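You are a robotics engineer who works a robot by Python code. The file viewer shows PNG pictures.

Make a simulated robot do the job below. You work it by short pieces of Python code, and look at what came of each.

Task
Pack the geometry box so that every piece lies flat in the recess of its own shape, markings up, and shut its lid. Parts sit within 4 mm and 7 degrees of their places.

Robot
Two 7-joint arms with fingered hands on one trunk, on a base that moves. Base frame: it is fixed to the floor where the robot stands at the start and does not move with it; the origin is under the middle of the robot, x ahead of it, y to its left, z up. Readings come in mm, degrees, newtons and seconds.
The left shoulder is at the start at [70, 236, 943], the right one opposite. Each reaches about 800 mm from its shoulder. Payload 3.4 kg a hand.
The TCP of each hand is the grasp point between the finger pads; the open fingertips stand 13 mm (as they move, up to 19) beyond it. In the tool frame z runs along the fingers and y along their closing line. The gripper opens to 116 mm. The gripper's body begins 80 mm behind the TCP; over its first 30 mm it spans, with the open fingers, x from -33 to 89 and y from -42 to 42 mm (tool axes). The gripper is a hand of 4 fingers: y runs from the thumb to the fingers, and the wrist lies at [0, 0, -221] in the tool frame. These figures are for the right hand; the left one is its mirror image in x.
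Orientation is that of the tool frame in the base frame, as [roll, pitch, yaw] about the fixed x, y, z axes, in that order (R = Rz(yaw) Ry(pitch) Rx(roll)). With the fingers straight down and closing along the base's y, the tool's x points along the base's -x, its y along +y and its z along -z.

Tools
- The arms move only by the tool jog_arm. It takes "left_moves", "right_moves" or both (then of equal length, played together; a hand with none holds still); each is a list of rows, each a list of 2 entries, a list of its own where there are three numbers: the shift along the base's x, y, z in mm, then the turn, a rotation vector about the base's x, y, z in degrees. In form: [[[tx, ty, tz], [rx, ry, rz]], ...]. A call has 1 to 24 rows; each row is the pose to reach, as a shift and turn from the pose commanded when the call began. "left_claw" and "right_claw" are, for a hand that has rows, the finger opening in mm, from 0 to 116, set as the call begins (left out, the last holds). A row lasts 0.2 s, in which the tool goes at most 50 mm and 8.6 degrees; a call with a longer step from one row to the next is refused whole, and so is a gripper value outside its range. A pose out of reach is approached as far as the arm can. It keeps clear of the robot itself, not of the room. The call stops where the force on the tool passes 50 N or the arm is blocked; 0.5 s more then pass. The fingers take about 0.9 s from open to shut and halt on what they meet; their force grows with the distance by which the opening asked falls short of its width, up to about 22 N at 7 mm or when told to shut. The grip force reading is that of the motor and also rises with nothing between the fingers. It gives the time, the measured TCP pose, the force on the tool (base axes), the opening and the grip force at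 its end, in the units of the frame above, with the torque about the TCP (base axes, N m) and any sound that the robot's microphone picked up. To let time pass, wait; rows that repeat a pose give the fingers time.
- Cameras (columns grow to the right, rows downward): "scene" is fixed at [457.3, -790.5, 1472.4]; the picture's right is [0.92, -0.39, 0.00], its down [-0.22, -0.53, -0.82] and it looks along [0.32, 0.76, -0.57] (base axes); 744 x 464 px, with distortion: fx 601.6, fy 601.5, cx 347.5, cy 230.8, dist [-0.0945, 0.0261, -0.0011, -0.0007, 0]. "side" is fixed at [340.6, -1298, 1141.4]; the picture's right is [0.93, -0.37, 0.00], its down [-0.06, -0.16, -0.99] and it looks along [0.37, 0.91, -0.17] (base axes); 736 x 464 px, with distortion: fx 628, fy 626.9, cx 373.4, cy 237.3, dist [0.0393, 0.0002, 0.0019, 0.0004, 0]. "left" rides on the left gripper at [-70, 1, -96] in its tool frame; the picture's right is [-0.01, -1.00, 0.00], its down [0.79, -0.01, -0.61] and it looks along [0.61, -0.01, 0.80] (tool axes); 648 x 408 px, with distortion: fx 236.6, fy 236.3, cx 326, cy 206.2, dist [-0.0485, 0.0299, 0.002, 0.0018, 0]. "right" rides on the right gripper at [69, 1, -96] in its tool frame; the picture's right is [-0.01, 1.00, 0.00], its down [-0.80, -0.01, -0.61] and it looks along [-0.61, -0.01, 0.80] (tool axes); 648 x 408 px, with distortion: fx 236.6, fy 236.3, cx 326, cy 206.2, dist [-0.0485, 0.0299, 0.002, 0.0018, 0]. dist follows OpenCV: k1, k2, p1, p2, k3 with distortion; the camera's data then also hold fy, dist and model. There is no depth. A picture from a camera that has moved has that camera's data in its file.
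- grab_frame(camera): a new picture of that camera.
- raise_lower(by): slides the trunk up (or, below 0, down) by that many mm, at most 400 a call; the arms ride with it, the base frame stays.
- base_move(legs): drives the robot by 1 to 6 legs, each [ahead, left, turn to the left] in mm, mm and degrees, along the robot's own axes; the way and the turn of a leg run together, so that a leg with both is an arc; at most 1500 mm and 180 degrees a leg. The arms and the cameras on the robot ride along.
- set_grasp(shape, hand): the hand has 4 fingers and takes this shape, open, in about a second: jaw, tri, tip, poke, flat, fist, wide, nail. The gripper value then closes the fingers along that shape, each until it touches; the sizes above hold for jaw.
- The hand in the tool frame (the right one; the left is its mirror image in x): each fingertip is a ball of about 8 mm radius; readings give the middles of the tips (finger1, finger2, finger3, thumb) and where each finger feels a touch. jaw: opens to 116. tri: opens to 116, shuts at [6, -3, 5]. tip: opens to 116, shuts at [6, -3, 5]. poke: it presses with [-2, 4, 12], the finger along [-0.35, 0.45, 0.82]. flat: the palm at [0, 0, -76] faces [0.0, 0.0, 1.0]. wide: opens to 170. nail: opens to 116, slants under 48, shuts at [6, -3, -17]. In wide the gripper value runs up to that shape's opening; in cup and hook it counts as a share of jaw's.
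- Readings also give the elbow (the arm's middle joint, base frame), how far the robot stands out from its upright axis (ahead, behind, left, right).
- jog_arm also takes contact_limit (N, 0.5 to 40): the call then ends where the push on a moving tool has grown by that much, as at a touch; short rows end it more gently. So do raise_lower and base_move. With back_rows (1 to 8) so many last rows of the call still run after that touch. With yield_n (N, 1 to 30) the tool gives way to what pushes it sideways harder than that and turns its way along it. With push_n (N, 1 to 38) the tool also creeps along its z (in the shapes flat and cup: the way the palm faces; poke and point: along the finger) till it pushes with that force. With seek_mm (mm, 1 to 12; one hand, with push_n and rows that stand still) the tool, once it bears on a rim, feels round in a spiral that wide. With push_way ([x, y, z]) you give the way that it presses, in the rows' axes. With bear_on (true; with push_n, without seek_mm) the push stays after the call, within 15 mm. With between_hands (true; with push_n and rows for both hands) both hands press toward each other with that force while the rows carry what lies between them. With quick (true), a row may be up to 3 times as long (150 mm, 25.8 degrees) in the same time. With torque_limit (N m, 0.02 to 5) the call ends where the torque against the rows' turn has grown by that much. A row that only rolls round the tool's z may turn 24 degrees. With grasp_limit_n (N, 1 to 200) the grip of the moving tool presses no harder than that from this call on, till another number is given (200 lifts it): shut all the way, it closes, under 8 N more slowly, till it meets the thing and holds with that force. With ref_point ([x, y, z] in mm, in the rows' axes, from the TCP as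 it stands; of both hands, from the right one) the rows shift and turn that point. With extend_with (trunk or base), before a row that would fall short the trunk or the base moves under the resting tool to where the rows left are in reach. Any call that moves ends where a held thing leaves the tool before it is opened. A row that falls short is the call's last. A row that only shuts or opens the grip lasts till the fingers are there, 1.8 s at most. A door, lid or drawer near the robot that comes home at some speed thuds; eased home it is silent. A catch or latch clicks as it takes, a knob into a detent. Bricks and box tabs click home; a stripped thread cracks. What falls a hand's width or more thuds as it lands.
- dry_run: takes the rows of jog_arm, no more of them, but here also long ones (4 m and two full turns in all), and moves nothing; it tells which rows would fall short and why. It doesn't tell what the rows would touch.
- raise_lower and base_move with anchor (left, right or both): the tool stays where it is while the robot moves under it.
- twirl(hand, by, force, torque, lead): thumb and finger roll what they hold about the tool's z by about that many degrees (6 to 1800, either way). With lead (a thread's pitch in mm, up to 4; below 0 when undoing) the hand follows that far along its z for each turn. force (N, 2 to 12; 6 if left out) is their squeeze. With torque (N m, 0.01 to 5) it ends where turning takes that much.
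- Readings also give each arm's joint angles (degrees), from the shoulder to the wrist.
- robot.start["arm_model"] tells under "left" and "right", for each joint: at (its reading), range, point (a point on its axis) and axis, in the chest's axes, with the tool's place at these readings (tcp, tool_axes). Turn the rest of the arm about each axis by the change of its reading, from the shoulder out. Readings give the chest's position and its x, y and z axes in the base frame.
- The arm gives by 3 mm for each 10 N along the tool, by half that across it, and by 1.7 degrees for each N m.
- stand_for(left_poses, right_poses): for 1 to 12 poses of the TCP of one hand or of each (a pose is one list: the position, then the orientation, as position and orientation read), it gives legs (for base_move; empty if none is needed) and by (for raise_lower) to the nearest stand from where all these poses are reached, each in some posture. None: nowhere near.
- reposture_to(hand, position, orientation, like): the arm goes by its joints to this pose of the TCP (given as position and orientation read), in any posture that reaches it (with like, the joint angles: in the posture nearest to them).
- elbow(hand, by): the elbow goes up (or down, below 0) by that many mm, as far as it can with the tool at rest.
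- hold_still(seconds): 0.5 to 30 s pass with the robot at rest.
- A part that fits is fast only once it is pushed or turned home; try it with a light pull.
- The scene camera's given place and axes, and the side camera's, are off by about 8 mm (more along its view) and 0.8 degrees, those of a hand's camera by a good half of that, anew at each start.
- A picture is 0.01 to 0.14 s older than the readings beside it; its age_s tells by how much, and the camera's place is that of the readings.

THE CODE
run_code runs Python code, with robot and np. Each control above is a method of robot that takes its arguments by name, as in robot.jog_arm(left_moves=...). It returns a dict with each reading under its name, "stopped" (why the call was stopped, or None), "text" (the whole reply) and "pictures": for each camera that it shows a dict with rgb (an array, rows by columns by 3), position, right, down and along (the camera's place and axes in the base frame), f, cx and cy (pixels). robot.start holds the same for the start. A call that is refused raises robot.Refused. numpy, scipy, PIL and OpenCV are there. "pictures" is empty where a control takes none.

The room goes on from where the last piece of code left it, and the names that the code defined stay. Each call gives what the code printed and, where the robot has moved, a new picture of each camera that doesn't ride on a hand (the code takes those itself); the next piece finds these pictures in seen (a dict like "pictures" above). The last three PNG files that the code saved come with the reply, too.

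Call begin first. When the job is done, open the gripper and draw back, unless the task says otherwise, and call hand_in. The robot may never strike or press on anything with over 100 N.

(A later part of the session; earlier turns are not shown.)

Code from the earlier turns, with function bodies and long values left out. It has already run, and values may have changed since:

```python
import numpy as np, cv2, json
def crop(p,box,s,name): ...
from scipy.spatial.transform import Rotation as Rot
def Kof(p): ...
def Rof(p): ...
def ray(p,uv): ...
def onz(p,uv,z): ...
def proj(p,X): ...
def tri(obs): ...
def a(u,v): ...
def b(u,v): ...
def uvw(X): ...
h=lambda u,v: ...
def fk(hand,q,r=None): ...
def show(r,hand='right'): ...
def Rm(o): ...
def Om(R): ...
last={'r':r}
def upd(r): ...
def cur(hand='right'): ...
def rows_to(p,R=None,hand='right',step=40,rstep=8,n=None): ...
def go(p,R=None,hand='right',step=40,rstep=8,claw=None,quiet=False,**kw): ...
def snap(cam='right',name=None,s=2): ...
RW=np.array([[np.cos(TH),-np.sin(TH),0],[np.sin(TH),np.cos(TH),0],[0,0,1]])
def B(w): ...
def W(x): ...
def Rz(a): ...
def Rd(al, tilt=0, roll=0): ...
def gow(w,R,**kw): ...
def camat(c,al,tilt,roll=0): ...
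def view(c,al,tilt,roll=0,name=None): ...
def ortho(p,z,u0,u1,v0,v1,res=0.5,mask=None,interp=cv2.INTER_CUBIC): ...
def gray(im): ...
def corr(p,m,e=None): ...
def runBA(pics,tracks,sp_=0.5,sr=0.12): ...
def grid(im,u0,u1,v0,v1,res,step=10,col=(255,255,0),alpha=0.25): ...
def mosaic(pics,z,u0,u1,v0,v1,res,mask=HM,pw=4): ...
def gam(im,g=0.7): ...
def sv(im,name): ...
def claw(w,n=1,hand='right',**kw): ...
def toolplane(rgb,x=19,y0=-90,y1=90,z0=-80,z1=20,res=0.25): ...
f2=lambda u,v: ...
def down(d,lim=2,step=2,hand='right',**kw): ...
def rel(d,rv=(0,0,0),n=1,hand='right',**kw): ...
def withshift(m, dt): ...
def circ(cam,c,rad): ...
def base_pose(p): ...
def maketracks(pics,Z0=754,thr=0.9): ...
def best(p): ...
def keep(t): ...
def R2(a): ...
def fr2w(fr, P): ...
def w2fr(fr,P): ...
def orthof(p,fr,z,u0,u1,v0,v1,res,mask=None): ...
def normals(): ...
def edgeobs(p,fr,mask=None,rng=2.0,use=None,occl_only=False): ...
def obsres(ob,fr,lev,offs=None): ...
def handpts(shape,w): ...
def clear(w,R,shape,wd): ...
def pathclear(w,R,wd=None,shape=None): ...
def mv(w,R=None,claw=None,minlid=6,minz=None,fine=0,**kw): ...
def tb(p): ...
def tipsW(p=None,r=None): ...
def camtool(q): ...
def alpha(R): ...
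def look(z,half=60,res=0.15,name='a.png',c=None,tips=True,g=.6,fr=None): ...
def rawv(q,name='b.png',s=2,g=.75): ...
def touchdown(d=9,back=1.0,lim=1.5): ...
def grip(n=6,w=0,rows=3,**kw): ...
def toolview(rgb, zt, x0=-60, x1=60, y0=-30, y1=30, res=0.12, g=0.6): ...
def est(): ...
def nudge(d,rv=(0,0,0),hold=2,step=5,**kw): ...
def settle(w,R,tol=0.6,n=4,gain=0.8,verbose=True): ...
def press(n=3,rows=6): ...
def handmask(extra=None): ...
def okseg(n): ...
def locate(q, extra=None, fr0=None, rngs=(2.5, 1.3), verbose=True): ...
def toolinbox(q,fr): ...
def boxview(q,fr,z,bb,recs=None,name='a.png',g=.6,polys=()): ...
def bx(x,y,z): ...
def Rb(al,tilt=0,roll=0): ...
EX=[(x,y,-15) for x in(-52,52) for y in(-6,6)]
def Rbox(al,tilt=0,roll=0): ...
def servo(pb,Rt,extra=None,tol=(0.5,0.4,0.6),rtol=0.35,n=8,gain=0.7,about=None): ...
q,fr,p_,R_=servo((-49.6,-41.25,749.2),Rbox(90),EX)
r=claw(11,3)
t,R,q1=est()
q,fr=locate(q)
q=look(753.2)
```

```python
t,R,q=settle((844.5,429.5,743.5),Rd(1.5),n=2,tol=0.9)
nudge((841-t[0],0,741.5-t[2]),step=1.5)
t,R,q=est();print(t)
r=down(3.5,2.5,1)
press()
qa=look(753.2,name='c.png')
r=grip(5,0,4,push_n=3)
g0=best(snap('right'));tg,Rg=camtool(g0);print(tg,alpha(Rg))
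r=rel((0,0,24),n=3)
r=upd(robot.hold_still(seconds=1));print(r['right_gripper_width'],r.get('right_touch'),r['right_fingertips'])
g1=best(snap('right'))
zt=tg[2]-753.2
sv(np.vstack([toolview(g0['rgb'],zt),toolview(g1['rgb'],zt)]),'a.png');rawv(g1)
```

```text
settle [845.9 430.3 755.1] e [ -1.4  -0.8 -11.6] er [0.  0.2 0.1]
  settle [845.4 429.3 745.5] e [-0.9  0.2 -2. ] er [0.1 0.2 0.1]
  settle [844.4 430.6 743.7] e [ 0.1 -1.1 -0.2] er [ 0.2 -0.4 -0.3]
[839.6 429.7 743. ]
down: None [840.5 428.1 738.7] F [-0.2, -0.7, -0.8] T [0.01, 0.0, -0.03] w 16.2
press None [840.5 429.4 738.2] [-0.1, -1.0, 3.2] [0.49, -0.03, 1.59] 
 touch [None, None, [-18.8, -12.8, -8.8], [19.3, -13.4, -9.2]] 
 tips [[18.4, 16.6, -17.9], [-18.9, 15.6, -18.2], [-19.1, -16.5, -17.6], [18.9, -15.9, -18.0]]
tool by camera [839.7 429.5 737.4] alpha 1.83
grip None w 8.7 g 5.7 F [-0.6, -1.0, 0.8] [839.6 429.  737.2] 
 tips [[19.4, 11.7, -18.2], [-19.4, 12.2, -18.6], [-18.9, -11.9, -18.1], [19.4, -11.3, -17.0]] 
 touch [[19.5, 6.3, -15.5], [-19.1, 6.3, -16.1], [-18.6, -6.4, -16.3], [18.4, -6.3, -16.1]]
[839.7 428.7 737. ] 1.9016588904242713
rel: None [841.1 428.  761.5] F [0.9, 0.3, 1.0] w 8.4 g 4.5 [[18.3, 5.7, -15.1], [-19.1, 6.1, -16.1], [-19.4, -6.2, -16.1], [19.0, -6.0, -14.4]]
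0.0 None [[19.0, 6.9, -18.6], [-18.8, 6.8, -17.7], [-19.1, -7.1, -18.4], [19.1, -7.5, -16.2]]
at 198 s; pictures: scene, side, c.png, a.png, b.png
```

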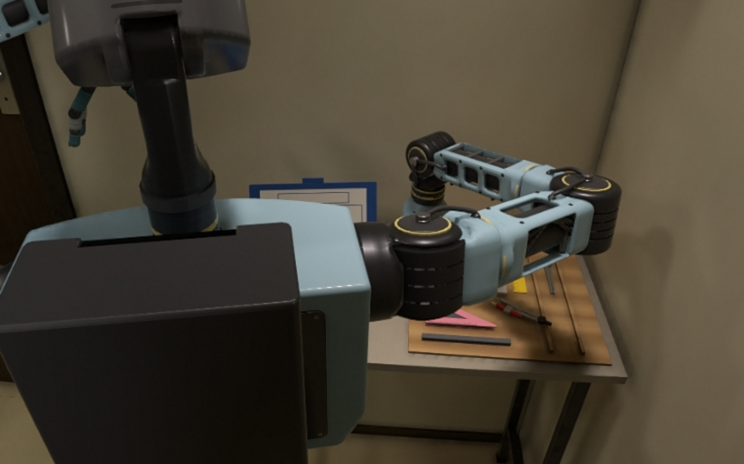

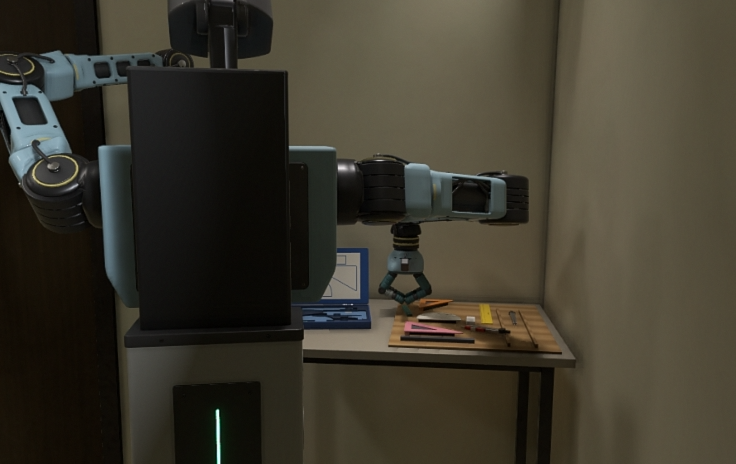

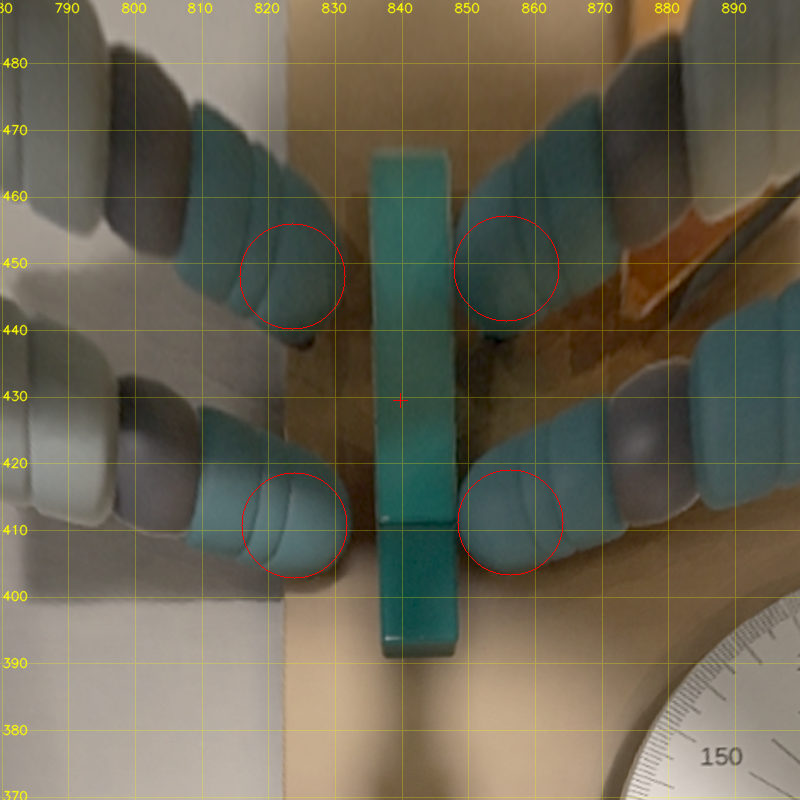

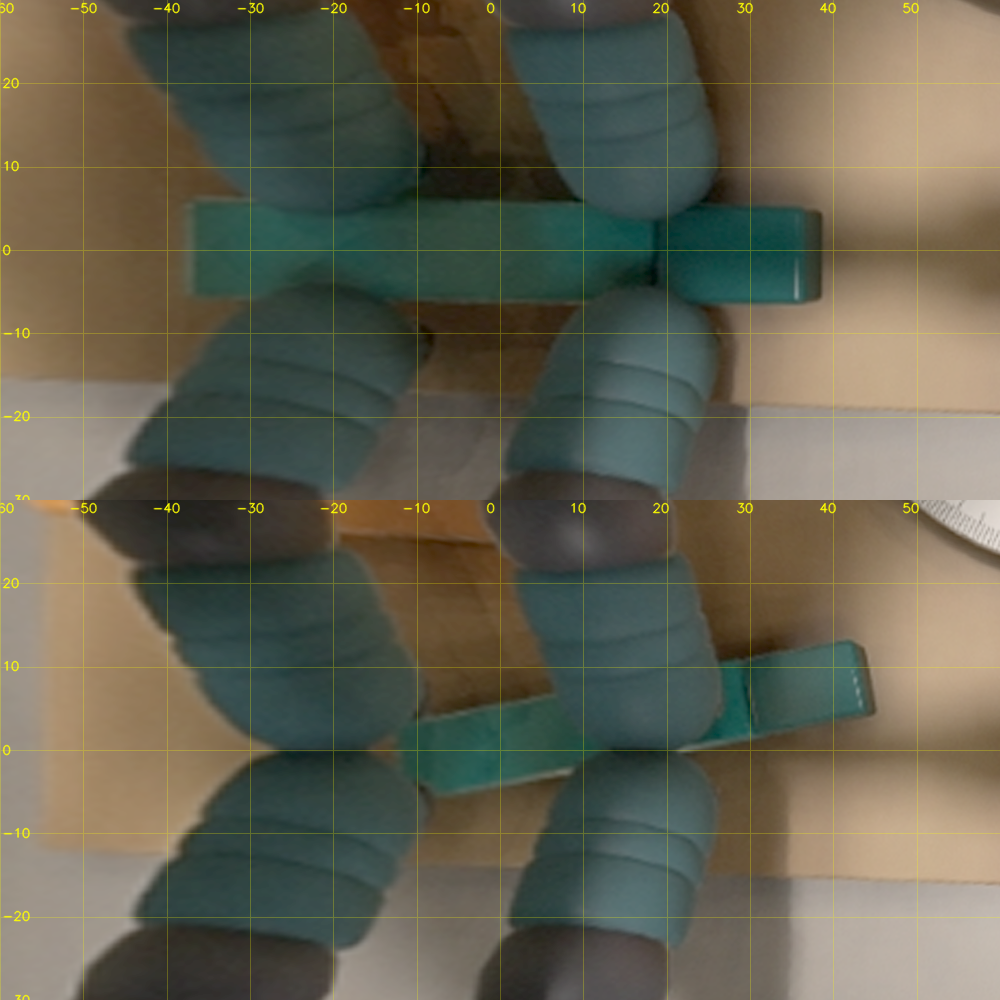

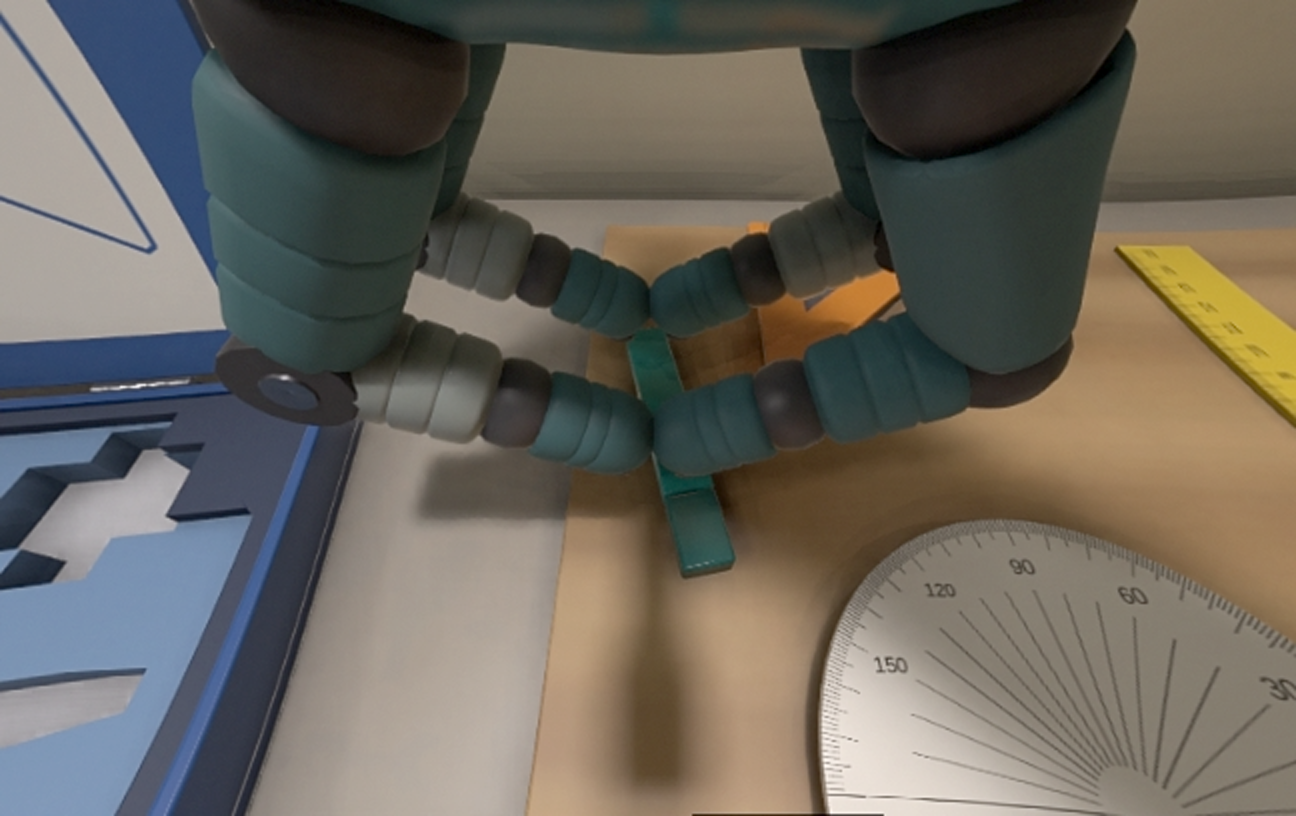

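```python
claw(18,2)
q=look(753.2,c=(845,430))
```

```text
tool by camera [841.2 428.8 760.8] alpha 1.86
at 199 s; pictures: scene, side, a.png
```

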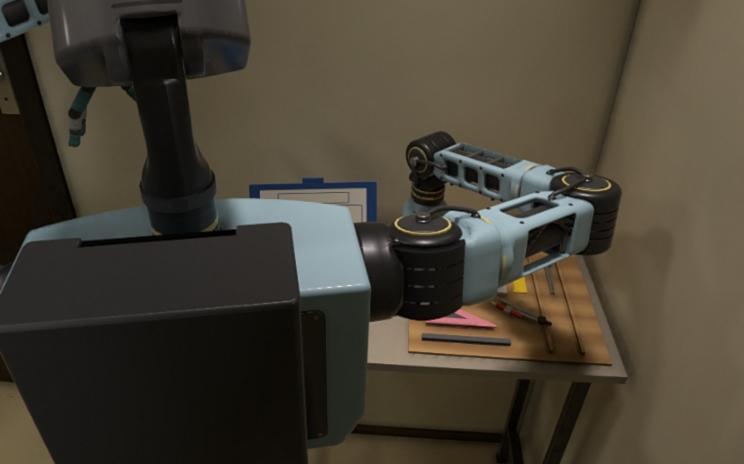

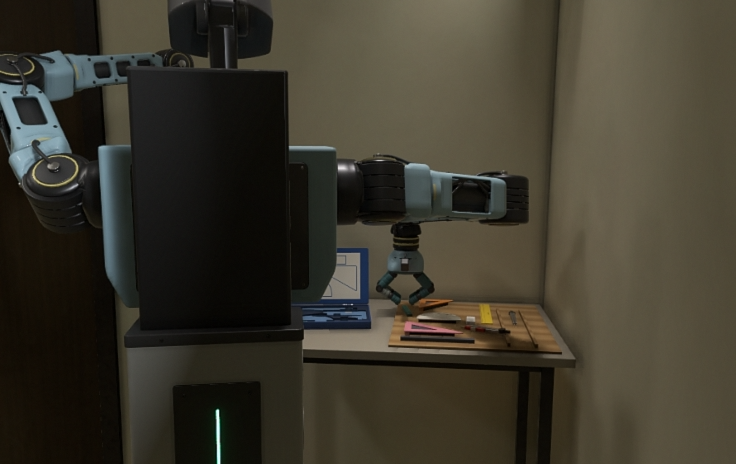

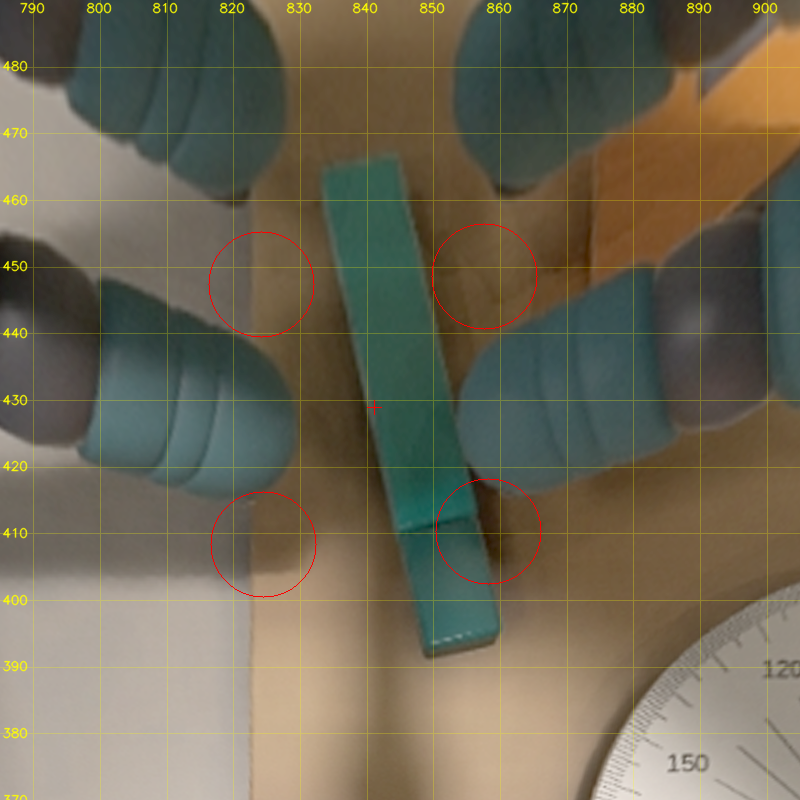

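```python
claw(16,2) if False else None
mv((846.2,430,752),Rd(11.8),claw=15,step=8)
t,R,q=settle((846.2,430,744),Rd(11.8),n=2,tol=0.9)
r=down(t[2]-738.3,2.5,1)
press(4,6)
r=grip(1.5,0,4,push_n=4)
def tz(r):
    T=r.get('right_touch');return None if T is None else [None if x is None else (x[1],x[2]) for x in T]
def watch(n,s=1):
    for k in range(n):
        r=upd(robot.hold_still(seconds=s));print('  t',r['time'],'w',r['right_gripper_width'],'g',r['right_gripper_force'],'Fz',r['right_mean force'][2],'z %.1f'%cur()[0][2],tz(r))
watch(1)
g0=best(snap('right'));tg,Rg=camtool(g0)
r=rel((0,0,5),n=2)
g1=best(snap('right'))
watch(5)
g2=best(snap('right'))
zt=tg[2]-753.2
sv(np.vstack([toolview(g['rgb'],zt,y0=-18,y1=18) for g in(g0,g1,g2)]),'a.png')
```

```text
at [845.1 431.  751. ] err [-1.1  1.  -1. ] rot [ 0.2 -0.1 -0. ] clr [ 20.  58. 761.] elb u 1031 q7 122 F [-0.7, 0.8, -0.4] w 15.6
  settle [845.2 431.5 750.6] e [ 1.  -1.5 -6.6] er [-0.2 -0.  -0. ]
  settle [846.8 428.2 746.2] e [-0.6  1.8 -2.2] er [-0.2  0.   0. ]
  settle [846.5 430.9 744.5] e [-0.3 -0.9 -0.5] er [-0.2  0.   0. ]
down: None [845.8 431.6 738.1] F [0.2, -0.5, -0.2] T [0.01, 0.0, 0.03] w 15.6
press None [846.3 431.  737.9] [1.1, 0.2, 4.9] [0.38, 0.01, 3.06] 
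 touch [[20.3, 12.4, -8.7], None, [-17.6, -13.0, -8.8], [21.6, -13.0, -8.5]] 
 tips [[18.8, 14.6, -17.7], [-18.4, 16.2, -17.6], [-18.7, -15.9, -18.2], [19.2, -15.3, -18.5]]
grip None w 9.3 g 1.6 F [0.0, 0.1, 3.1] [846.2 430.9 737.8] 
 tips [[19.3, 13.6, -17.1], [-18.6, 13.2, -18.0], [-18.9, -11.9, -18.3], [19.2, -12.4, -18.1]] 
 touch [[19.5, 8.1, -12.9], [-18.1, 7.2, -12.9], [-17.7, -6.3, -14.9], [18.7, -5.8, -16.4]]
  t 206.5 w 9.4 g 1.6 Fz 2.09 z 737.9 [(8.2, -12.3), (6.9, -12.7), (-6.1, -15.3), (-6.0, -15.7)]
rel: None [846.2 431.6 742.3] F [-0.6, -0.3, 0.6] w 9.4 g 1.1 [[19.0, 5.7, -14.4], [-19.0, 5.6, -14.9], [-18.2, -5.4, -15.1], [19.1, -5.7, -16.5]]
  t 208.5 w 2.2 g 1.3 Fz -0.01 z 741.9 [(6.3, -11.1), None, (-5.9, -9.6), (-5.4, -11.0)]
  t 209.5 w 2.7 g 1.0 Fz 2.7 z 741.8 [(7.9, -10.0), (6.9, -9.8), (-4.4, -10.0), (-5.8, -10.1)]
  t 210.5 w 2.7 g 1.6 Fz 2.43 z 741.8 [(6.7, -10.4), (6.7, -10.2), (-5.3, -9.7), (-5.1, -9.1)]
  t 211.5 w 2.7 g 1.1 Fz 2.04 z 741.8 [(7.4, -9.7), (7.4, -10.4), (-5.3, -10.2), (-5.6, -9.3)]
  t 212.5 w 2.7 g 1.4 Fz 2.08 z 741.8 [(6.6, -10.1), (6.6, -9.6), (-5.4, -10.1), (-4.5, -10.5)]
at 213 s; pictures: scene, side, a.png
```

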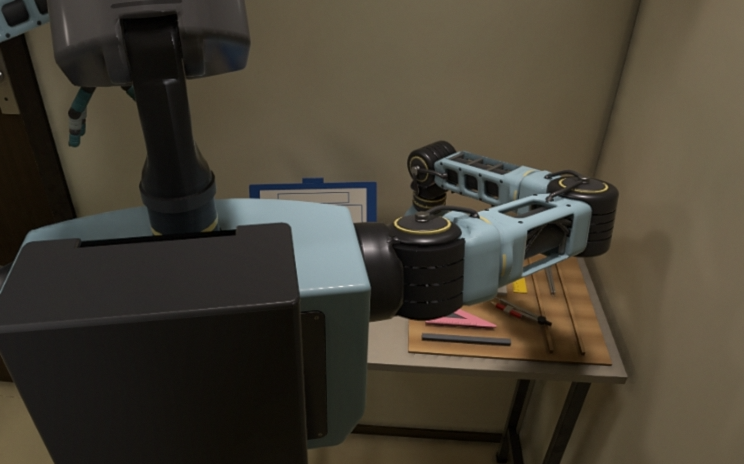

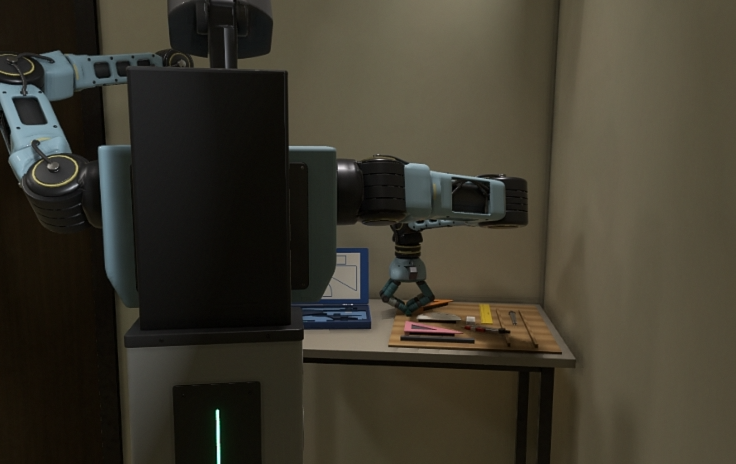

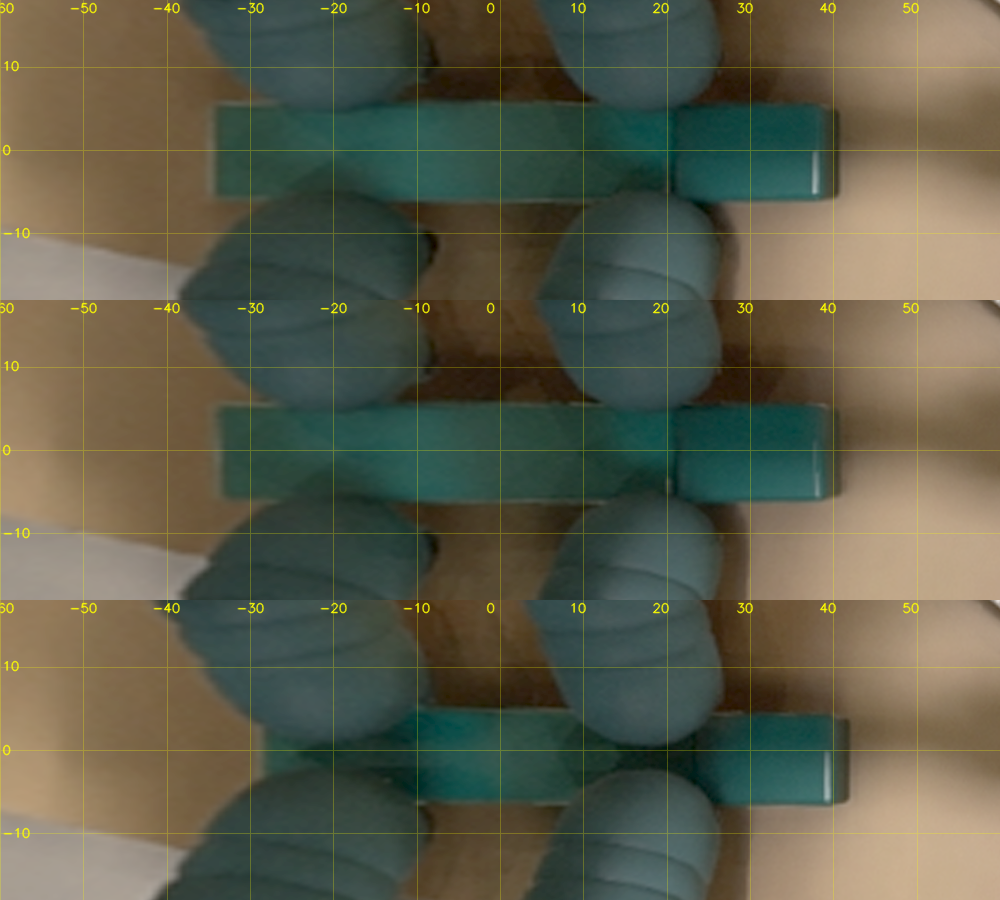

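```python
claw(15,2)
r=down(4,2.5,1)
press(8,8)
r=grip(22,0,4,push_n=8)
watch(1)
g0=best(snap('right'));tg,Rg=camtool(g0)
r=rel((0,0,8),n=2)
g1=best(snap('right'))
watch(4)
g2=best(snap('right'))
zt=tg[2]-753.2
sv(np.vstack([toolview(g['rgb'],zt,y0=-18,y1=18) for g in(g0,g1,g2)]),'a.png');rawv(g2)
```

```text
down: None [846.4 431.8 737.3] F [0.5, 1.0, 0.4] T [-0.01, 0.01, 0.02] w 15.5
press None [846.3 431.6 737.7] [0.1, -0.1, 8.7] [0.56, 0.15, 7.17] 
 touch [[19.6, 12.5, -7.9], [-16.7, 13.0, -7.8], [-17.1, -12.5, -8.6], [22.4, -12.6, -6.8]] 
 tips [[19.1, 15.3, -17.0], [-19.0, 15.5, -17.4], [-19.1, -16.1, -16.8], [19.1, -15.2, -17.1]]
grip None w 8.1 g 7.3 F [-0.9, 0.3, 10.5] [845.8 431.1 738.7] 
 tips [[19.1, 8.9, -19.2], [-19.1, 9.4, -20.0], [-19.1, -10.9, -19.2], [18.2, -9.4, -20.2]] 
 touch [[19.8, 5.5, -12.9], [-18.3, 5.6, -12.8], [-19.6, -5.9, -13.7], [17.6, -6.0, -13.4]]
  t 219.7 w 8.1 g 5.1 Fz 10.71 z 738.9 [(5.7, -13.8), (6.3, -14.5), (-5.9, -13.2), (-6.0, -13.6)]
rel: None [845.8 430.8 741.9] F [-0.6, -0.4, 0.1] w 5.3 g 7.6 [[19.5, 6.3, -10.7], [-17.5, 5.9, -10.6], [-17.7, -6.5, -11.2], [18.1, -5.7, -11.2]]
  t 221.6 w 5.0 g 16.3 Fz 0.01 z 741.9 [(5.6, -9.7), (5.8, -11.1), (-5.9, -9.6), (-6.6, -10.4)]
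  t 222.6 w 4.9 g 22.0 Fz -0.17 z 741.9 [(5.8, -10.0), (5.8, -10.7), (-6.1, -10.6), (-6.5, -10.3)]
  t 223.6 w 4.9 g 22.1 Fz -0.01 z 741.9 [(6.6, -10.1), (5.8, -11.0), (-6.2, -10.5), (-5.2, -10.1)]
  t 224.6 w 4.9 g 22.2 Fz -0.08 z 741.8 [(6.2, -10.1), (6.3, -11.6), (-5.7, -10.3), (-5.6, -10.0)]
at 225 s; pictures: scene, side, a.png, b.png
```

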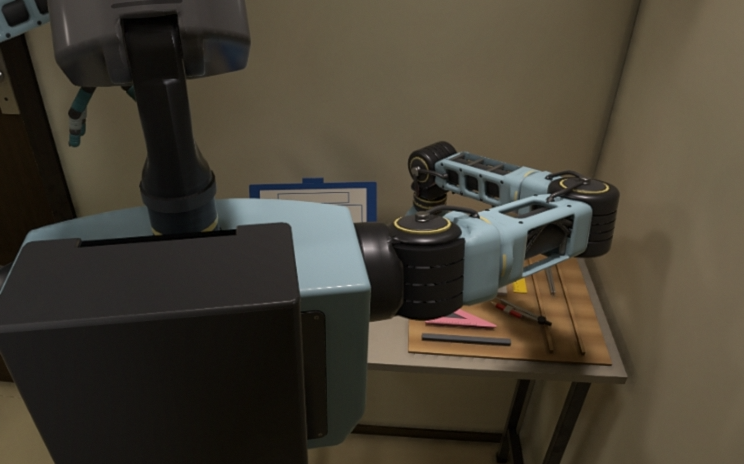

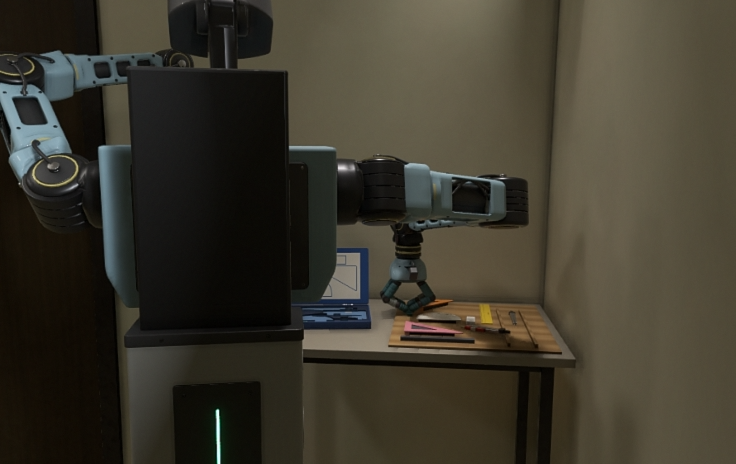

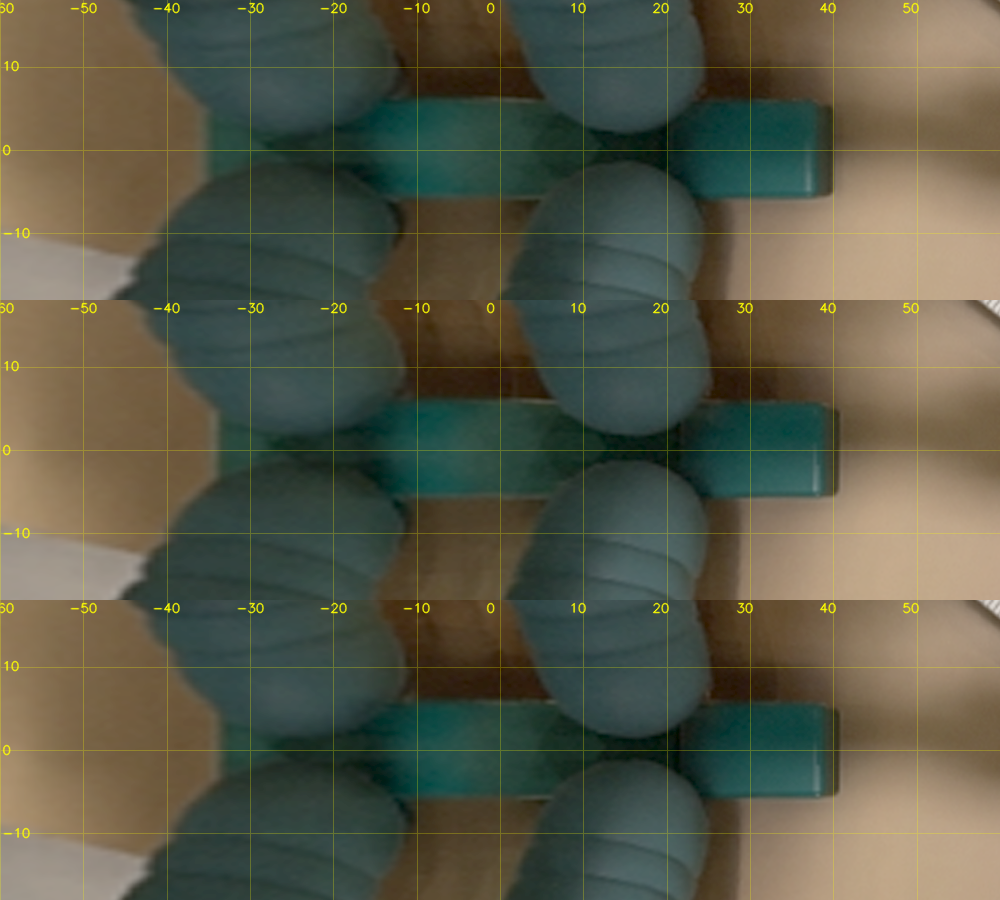

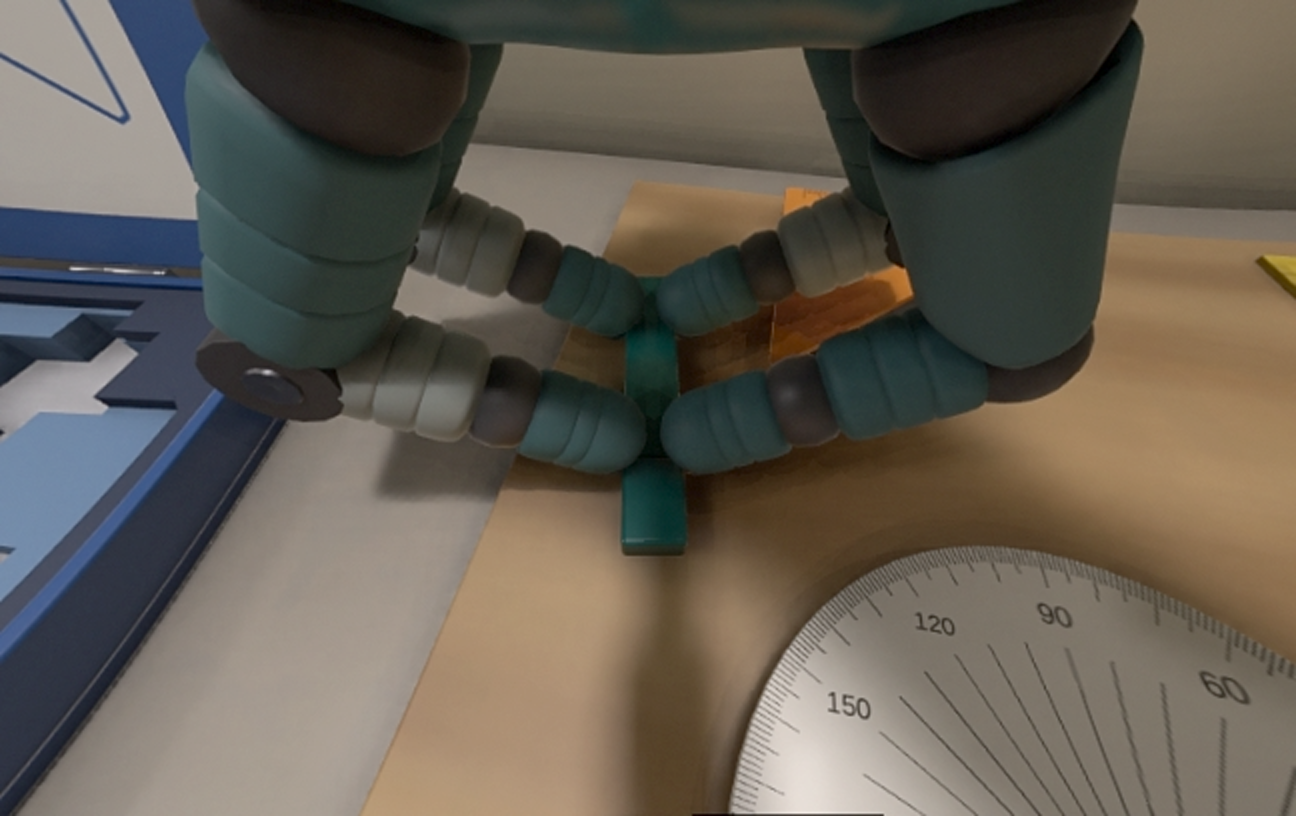

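```python
r=rel((0,0,6),n=2)
g1=best(snap('right'))
watch(3,2)
g3=best(snap('right'))
sv(np.vstack([toolview(g['rgb'],-13,y0=-18,y1=18) for g in(g2,g1,g3)]),'a.png');print(last['r']['right_fingertips'])
```

```text
rel: None [846.3 429.1 746.8] F [-0.4, -0.5, 0.3] w 4.9 g 21.9 [[19.7, 6.2, -9.5], [-17.4, 6.1, -11.1], [-17.9, -6.1, -10.4], [17.6, -6.2, -9.9]]
  t 227.6 w 4.9 g 22.1 Fz 0.06 z 746.8 [(6.2, -9.1), (6.7, -11.0), (-5.2, -10.3), (-6.2, -10.2)]
  t 229.6 w 4.9 g 22.0 Fz 0.02 z 746.8 [(6.3, -9.8), (6.6, -11.4), (-6.1, -9.6), (-5.6, -10.0)]
  t 231.6 w 4.7 g 22.6 Fz -0.05 z 746.8 [(5.4, -9.6), (6.0, -10.4), (-6.3, -11.3), (-6.6, -9.9)]
[[18.8, 9.2, -17.8], [-18.0, 9.7, -17.4], [-18.7, -8.6, -19.4], [18.4, -9.2, -18.7]]
at 232 s; pictures: scene, side, a.png
```

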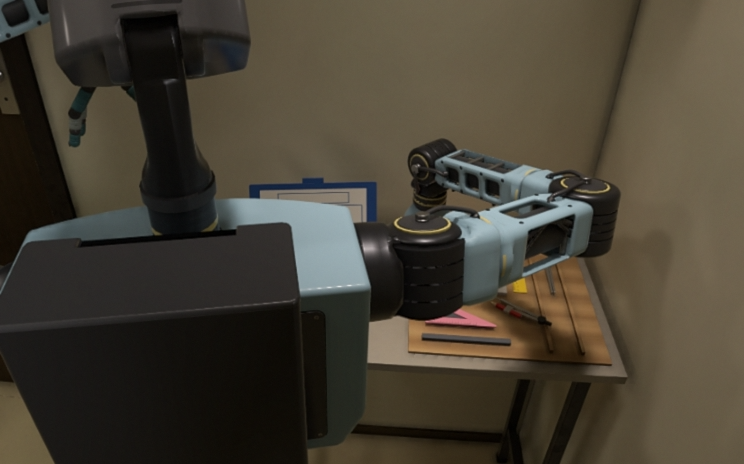

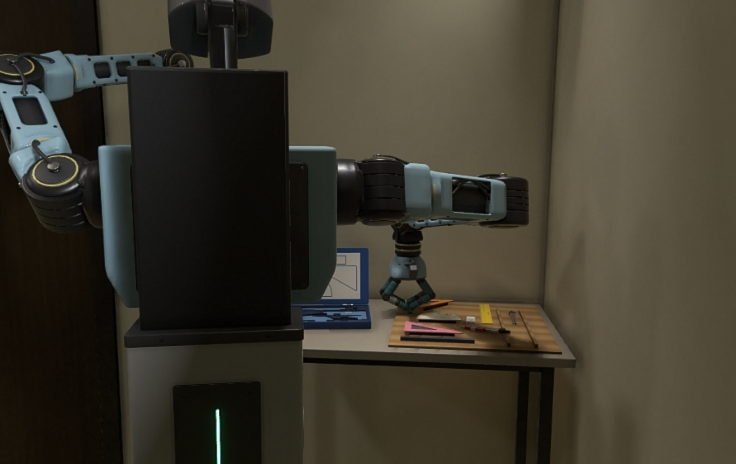

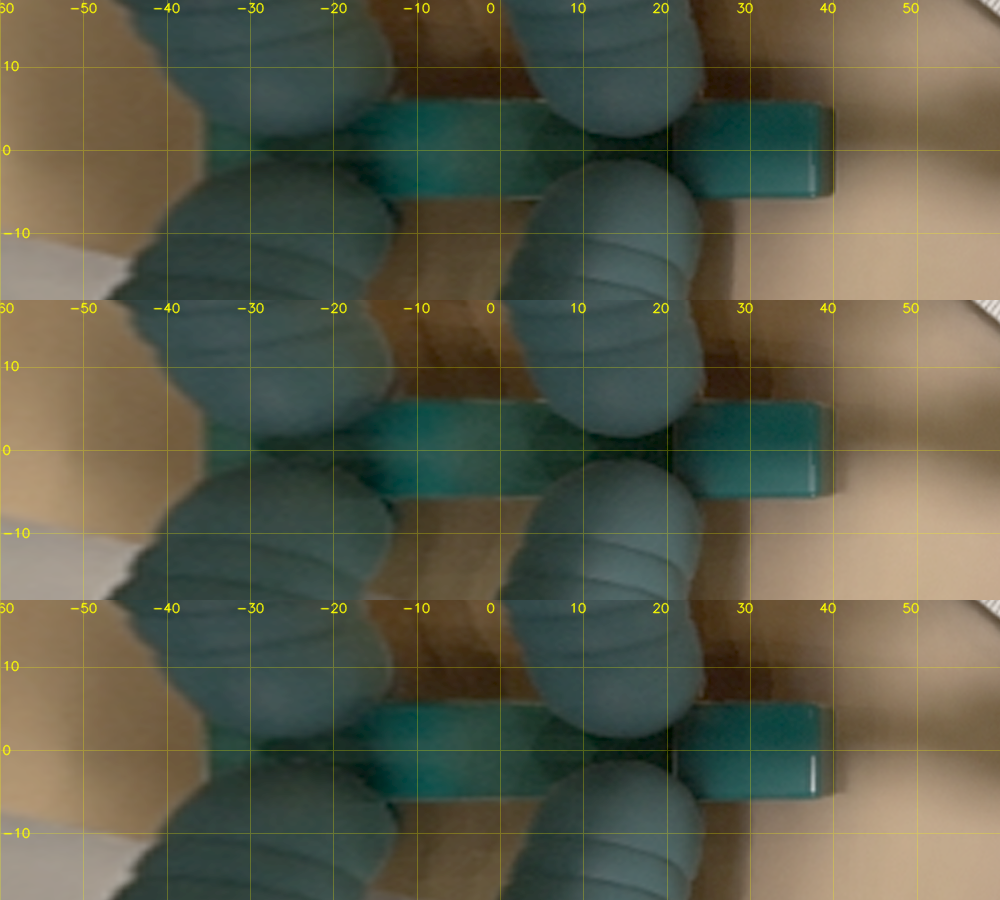

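```python
mv((846,429,775),Rd(11.8),step=10)
mv((846,330,775),Rd(40),step=15,rstep=5)
mv((830,325,775),Rb(90),step=15,rstep=6)
mv(bx(60.5,-42,775),Rb(90),step=15)
mv(bx(60.5,-42,757),Rb(90),step=8)
print(tz(last['r']))
EX=[(x,y,z) for x in(-40,44) for y in(-8,8) for z in(-13,-6)]
q,fr,p_,R_=servo((60.5,-42.0,753.5),Rbox(90),EX,tol=(.5,.4,1))
boxview(q,fr,p_[2]+12.8,(5,125,-65,-15,0.1),['lead'],name='b.png');sv(toolview(q['rgb'],-13,y0=-18,y1=18),'a.png')
```

```text
at [845.7 429.3 776.7] err [-0.3  0.3  1.7] rot [-0.4 -0.1  0.1] clr [ 26.  58. 757.] elb u 1034 q7 122 F [0.4, 0.0, 0.1] w 4.5
at [846.4 332.2 774.3] err [ 0.4  2.2 -0.7] rot [ 0.3 -0.  -0.3] clr [ 33.  58. 785.] elb u 1068 q7 104 F [-0.3, 0.3, -1.0] w 4.5
at [828.4 324.6 774.3] err [-1.6 -0.4 -0.7] rot [-0.4 -0.1  0. ] clr [ 86. 158. 784.] elb u 1065 q7 49 F [0.9, 0.3, -0.5] w 4.5
at [713.8 322.6 776.8] err [ 0.2 -2.1  1.8] rot [ 0.  -0.1  0. ] clr [ 65. 163. 784.] elb u 1000 q7 68 F [0.2, 0.8, 0.5] w 4.5
at [714.3 325.8 757. ] err [0.6 1.  0. ] rot [0.1 0.  0. ] clr [ 58. 163. 767.] elb u 997 q7 67 F [0.5, -0.5, -0.4] w 4.5
[(4.7, -10.2), (5.7, -10.3), (-5.8, -10.3), (-6.2, -9.7)]
  box seen at [648.46, 357.52, 7.9] n 23 inl 20 e [-0.28, -0.05, -0.01] sd [0.17, 0.3, 0.13]
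  servo [ 61.4 -40.3 756.5] e [-0.91, -1.72, -3.01] er [-0.01, 0.0, -0.32] F [0.5, -0.5, -0.4]
  servo [ 60.5 -41.3 753. ] e [-0.05, -0.7, 0.48] er [-0.02, 0.02, -0.3] F [-0.4, 0.8, -0.2]
  servo [ 60.6 -42.4 753.3] e [-0.08, 0.42, 0.19] er [-0.02, -0.01, 0.21] F [0.7, 1.2, -0.7]
  servo [ 60.6 -42.4 753.2] e [-0.09, 0.36, 0.25] er [-0.02, -0.01, 0.2] F [0.4, 1.4, -0.1]
at 243 s; pictures: scene, side, b.png, a.png
```

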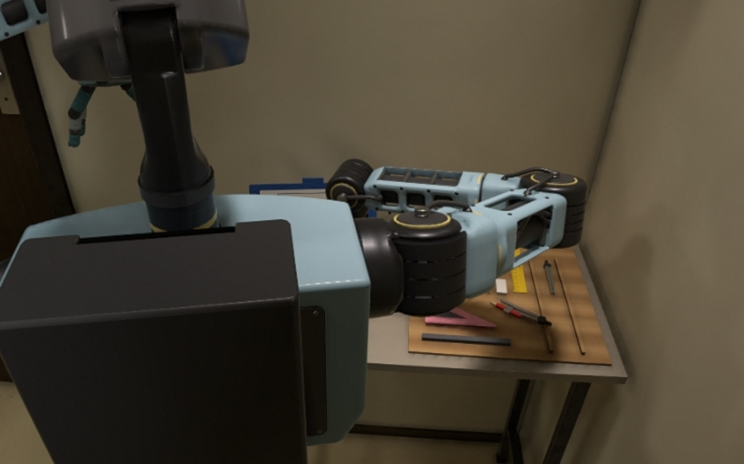

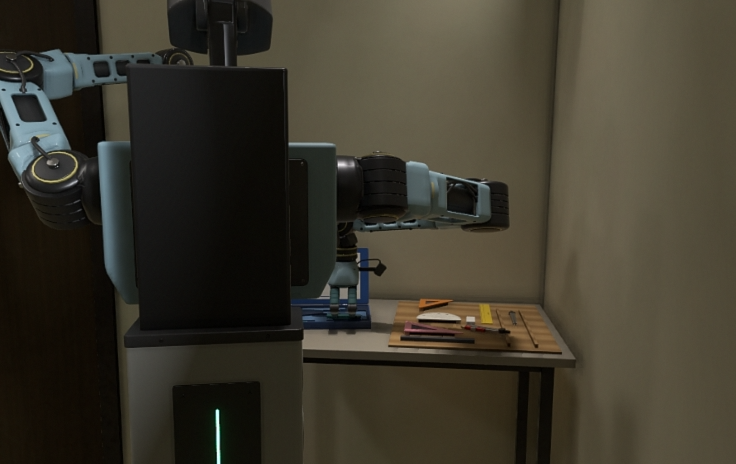

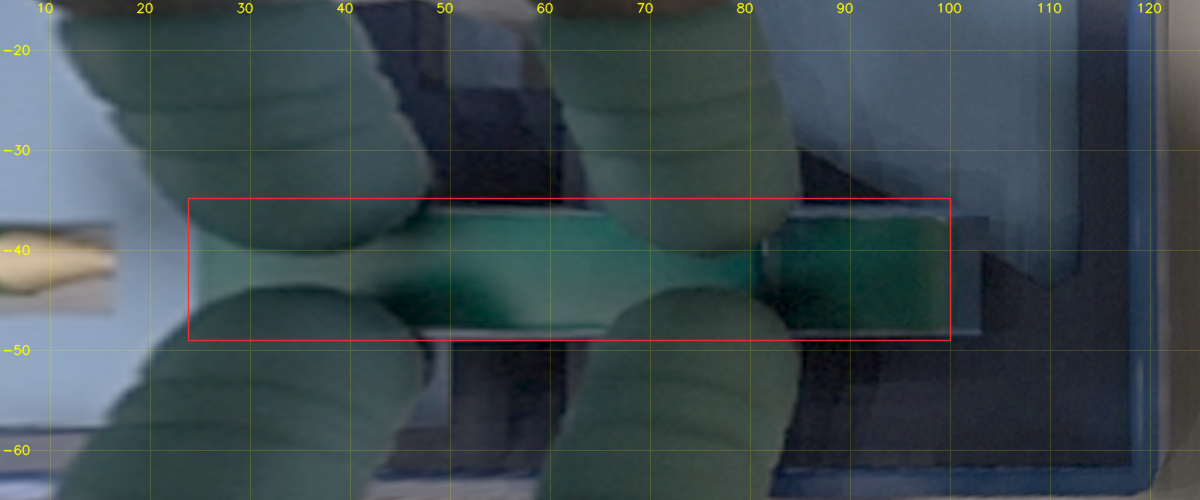

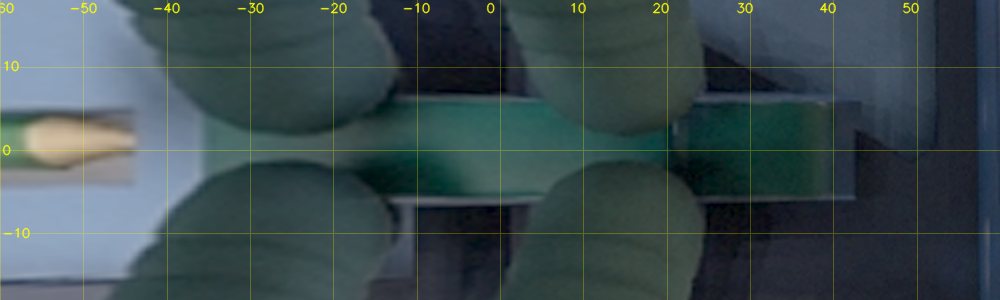

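```python
q,fr,p_,R_=servo((60.6,-42.0,749.3),Rbox(90),EX,tol=(.6,.5,.7),n=5)
r=claw(15,3);print(r['right_gripper_width'],r['right_ft_force'],r.get('right_touch'))
t,R,q1=est()
rel((0,0,25),n=3)
claw(30,2)
t,R,q=est();q,fr=locate(q)
boxview(q,fr,752.2,(5,125,-70,-10,0.1),['lead'],name='a.png');rawv(q,'c.png')
```

```text
box seen at [647.74, 358.15, 7.99] n 23 inl 20 e [0.59, 0.01, 0.02] sd [0.18, 0.36, 0.16]
  servo [ 60.6 -42.4 753.3] e [0.03, 0.39, -3.98] er [-0.01, -0.01, 0.23] F [0.4, 1.4, -0.1]
  servo [ 59.9 -41.5 749.5] e [0.75, -0.51, -0.19] er [0.11, -0.08, -0.37] F [-0.7, 0.2, -0.5]
stopped in row 3 (right hand): the held thing left the tool; the commanded pose is now the measured one
14.5 [-0.1, -0.3, -1.0] None
rel: None [714.8 324.7 773.3] F [-0.2, 0.2, 0.2] w 14.5 g 0.0 
  box seen at [648.87, 356.96, 8.15] n 36 inl 34 e [1.22, -0.02, 0.03] sd [0.19, 0.19, 0.07]
at 248 s; pictures: scene, side, a.png, c.png
```

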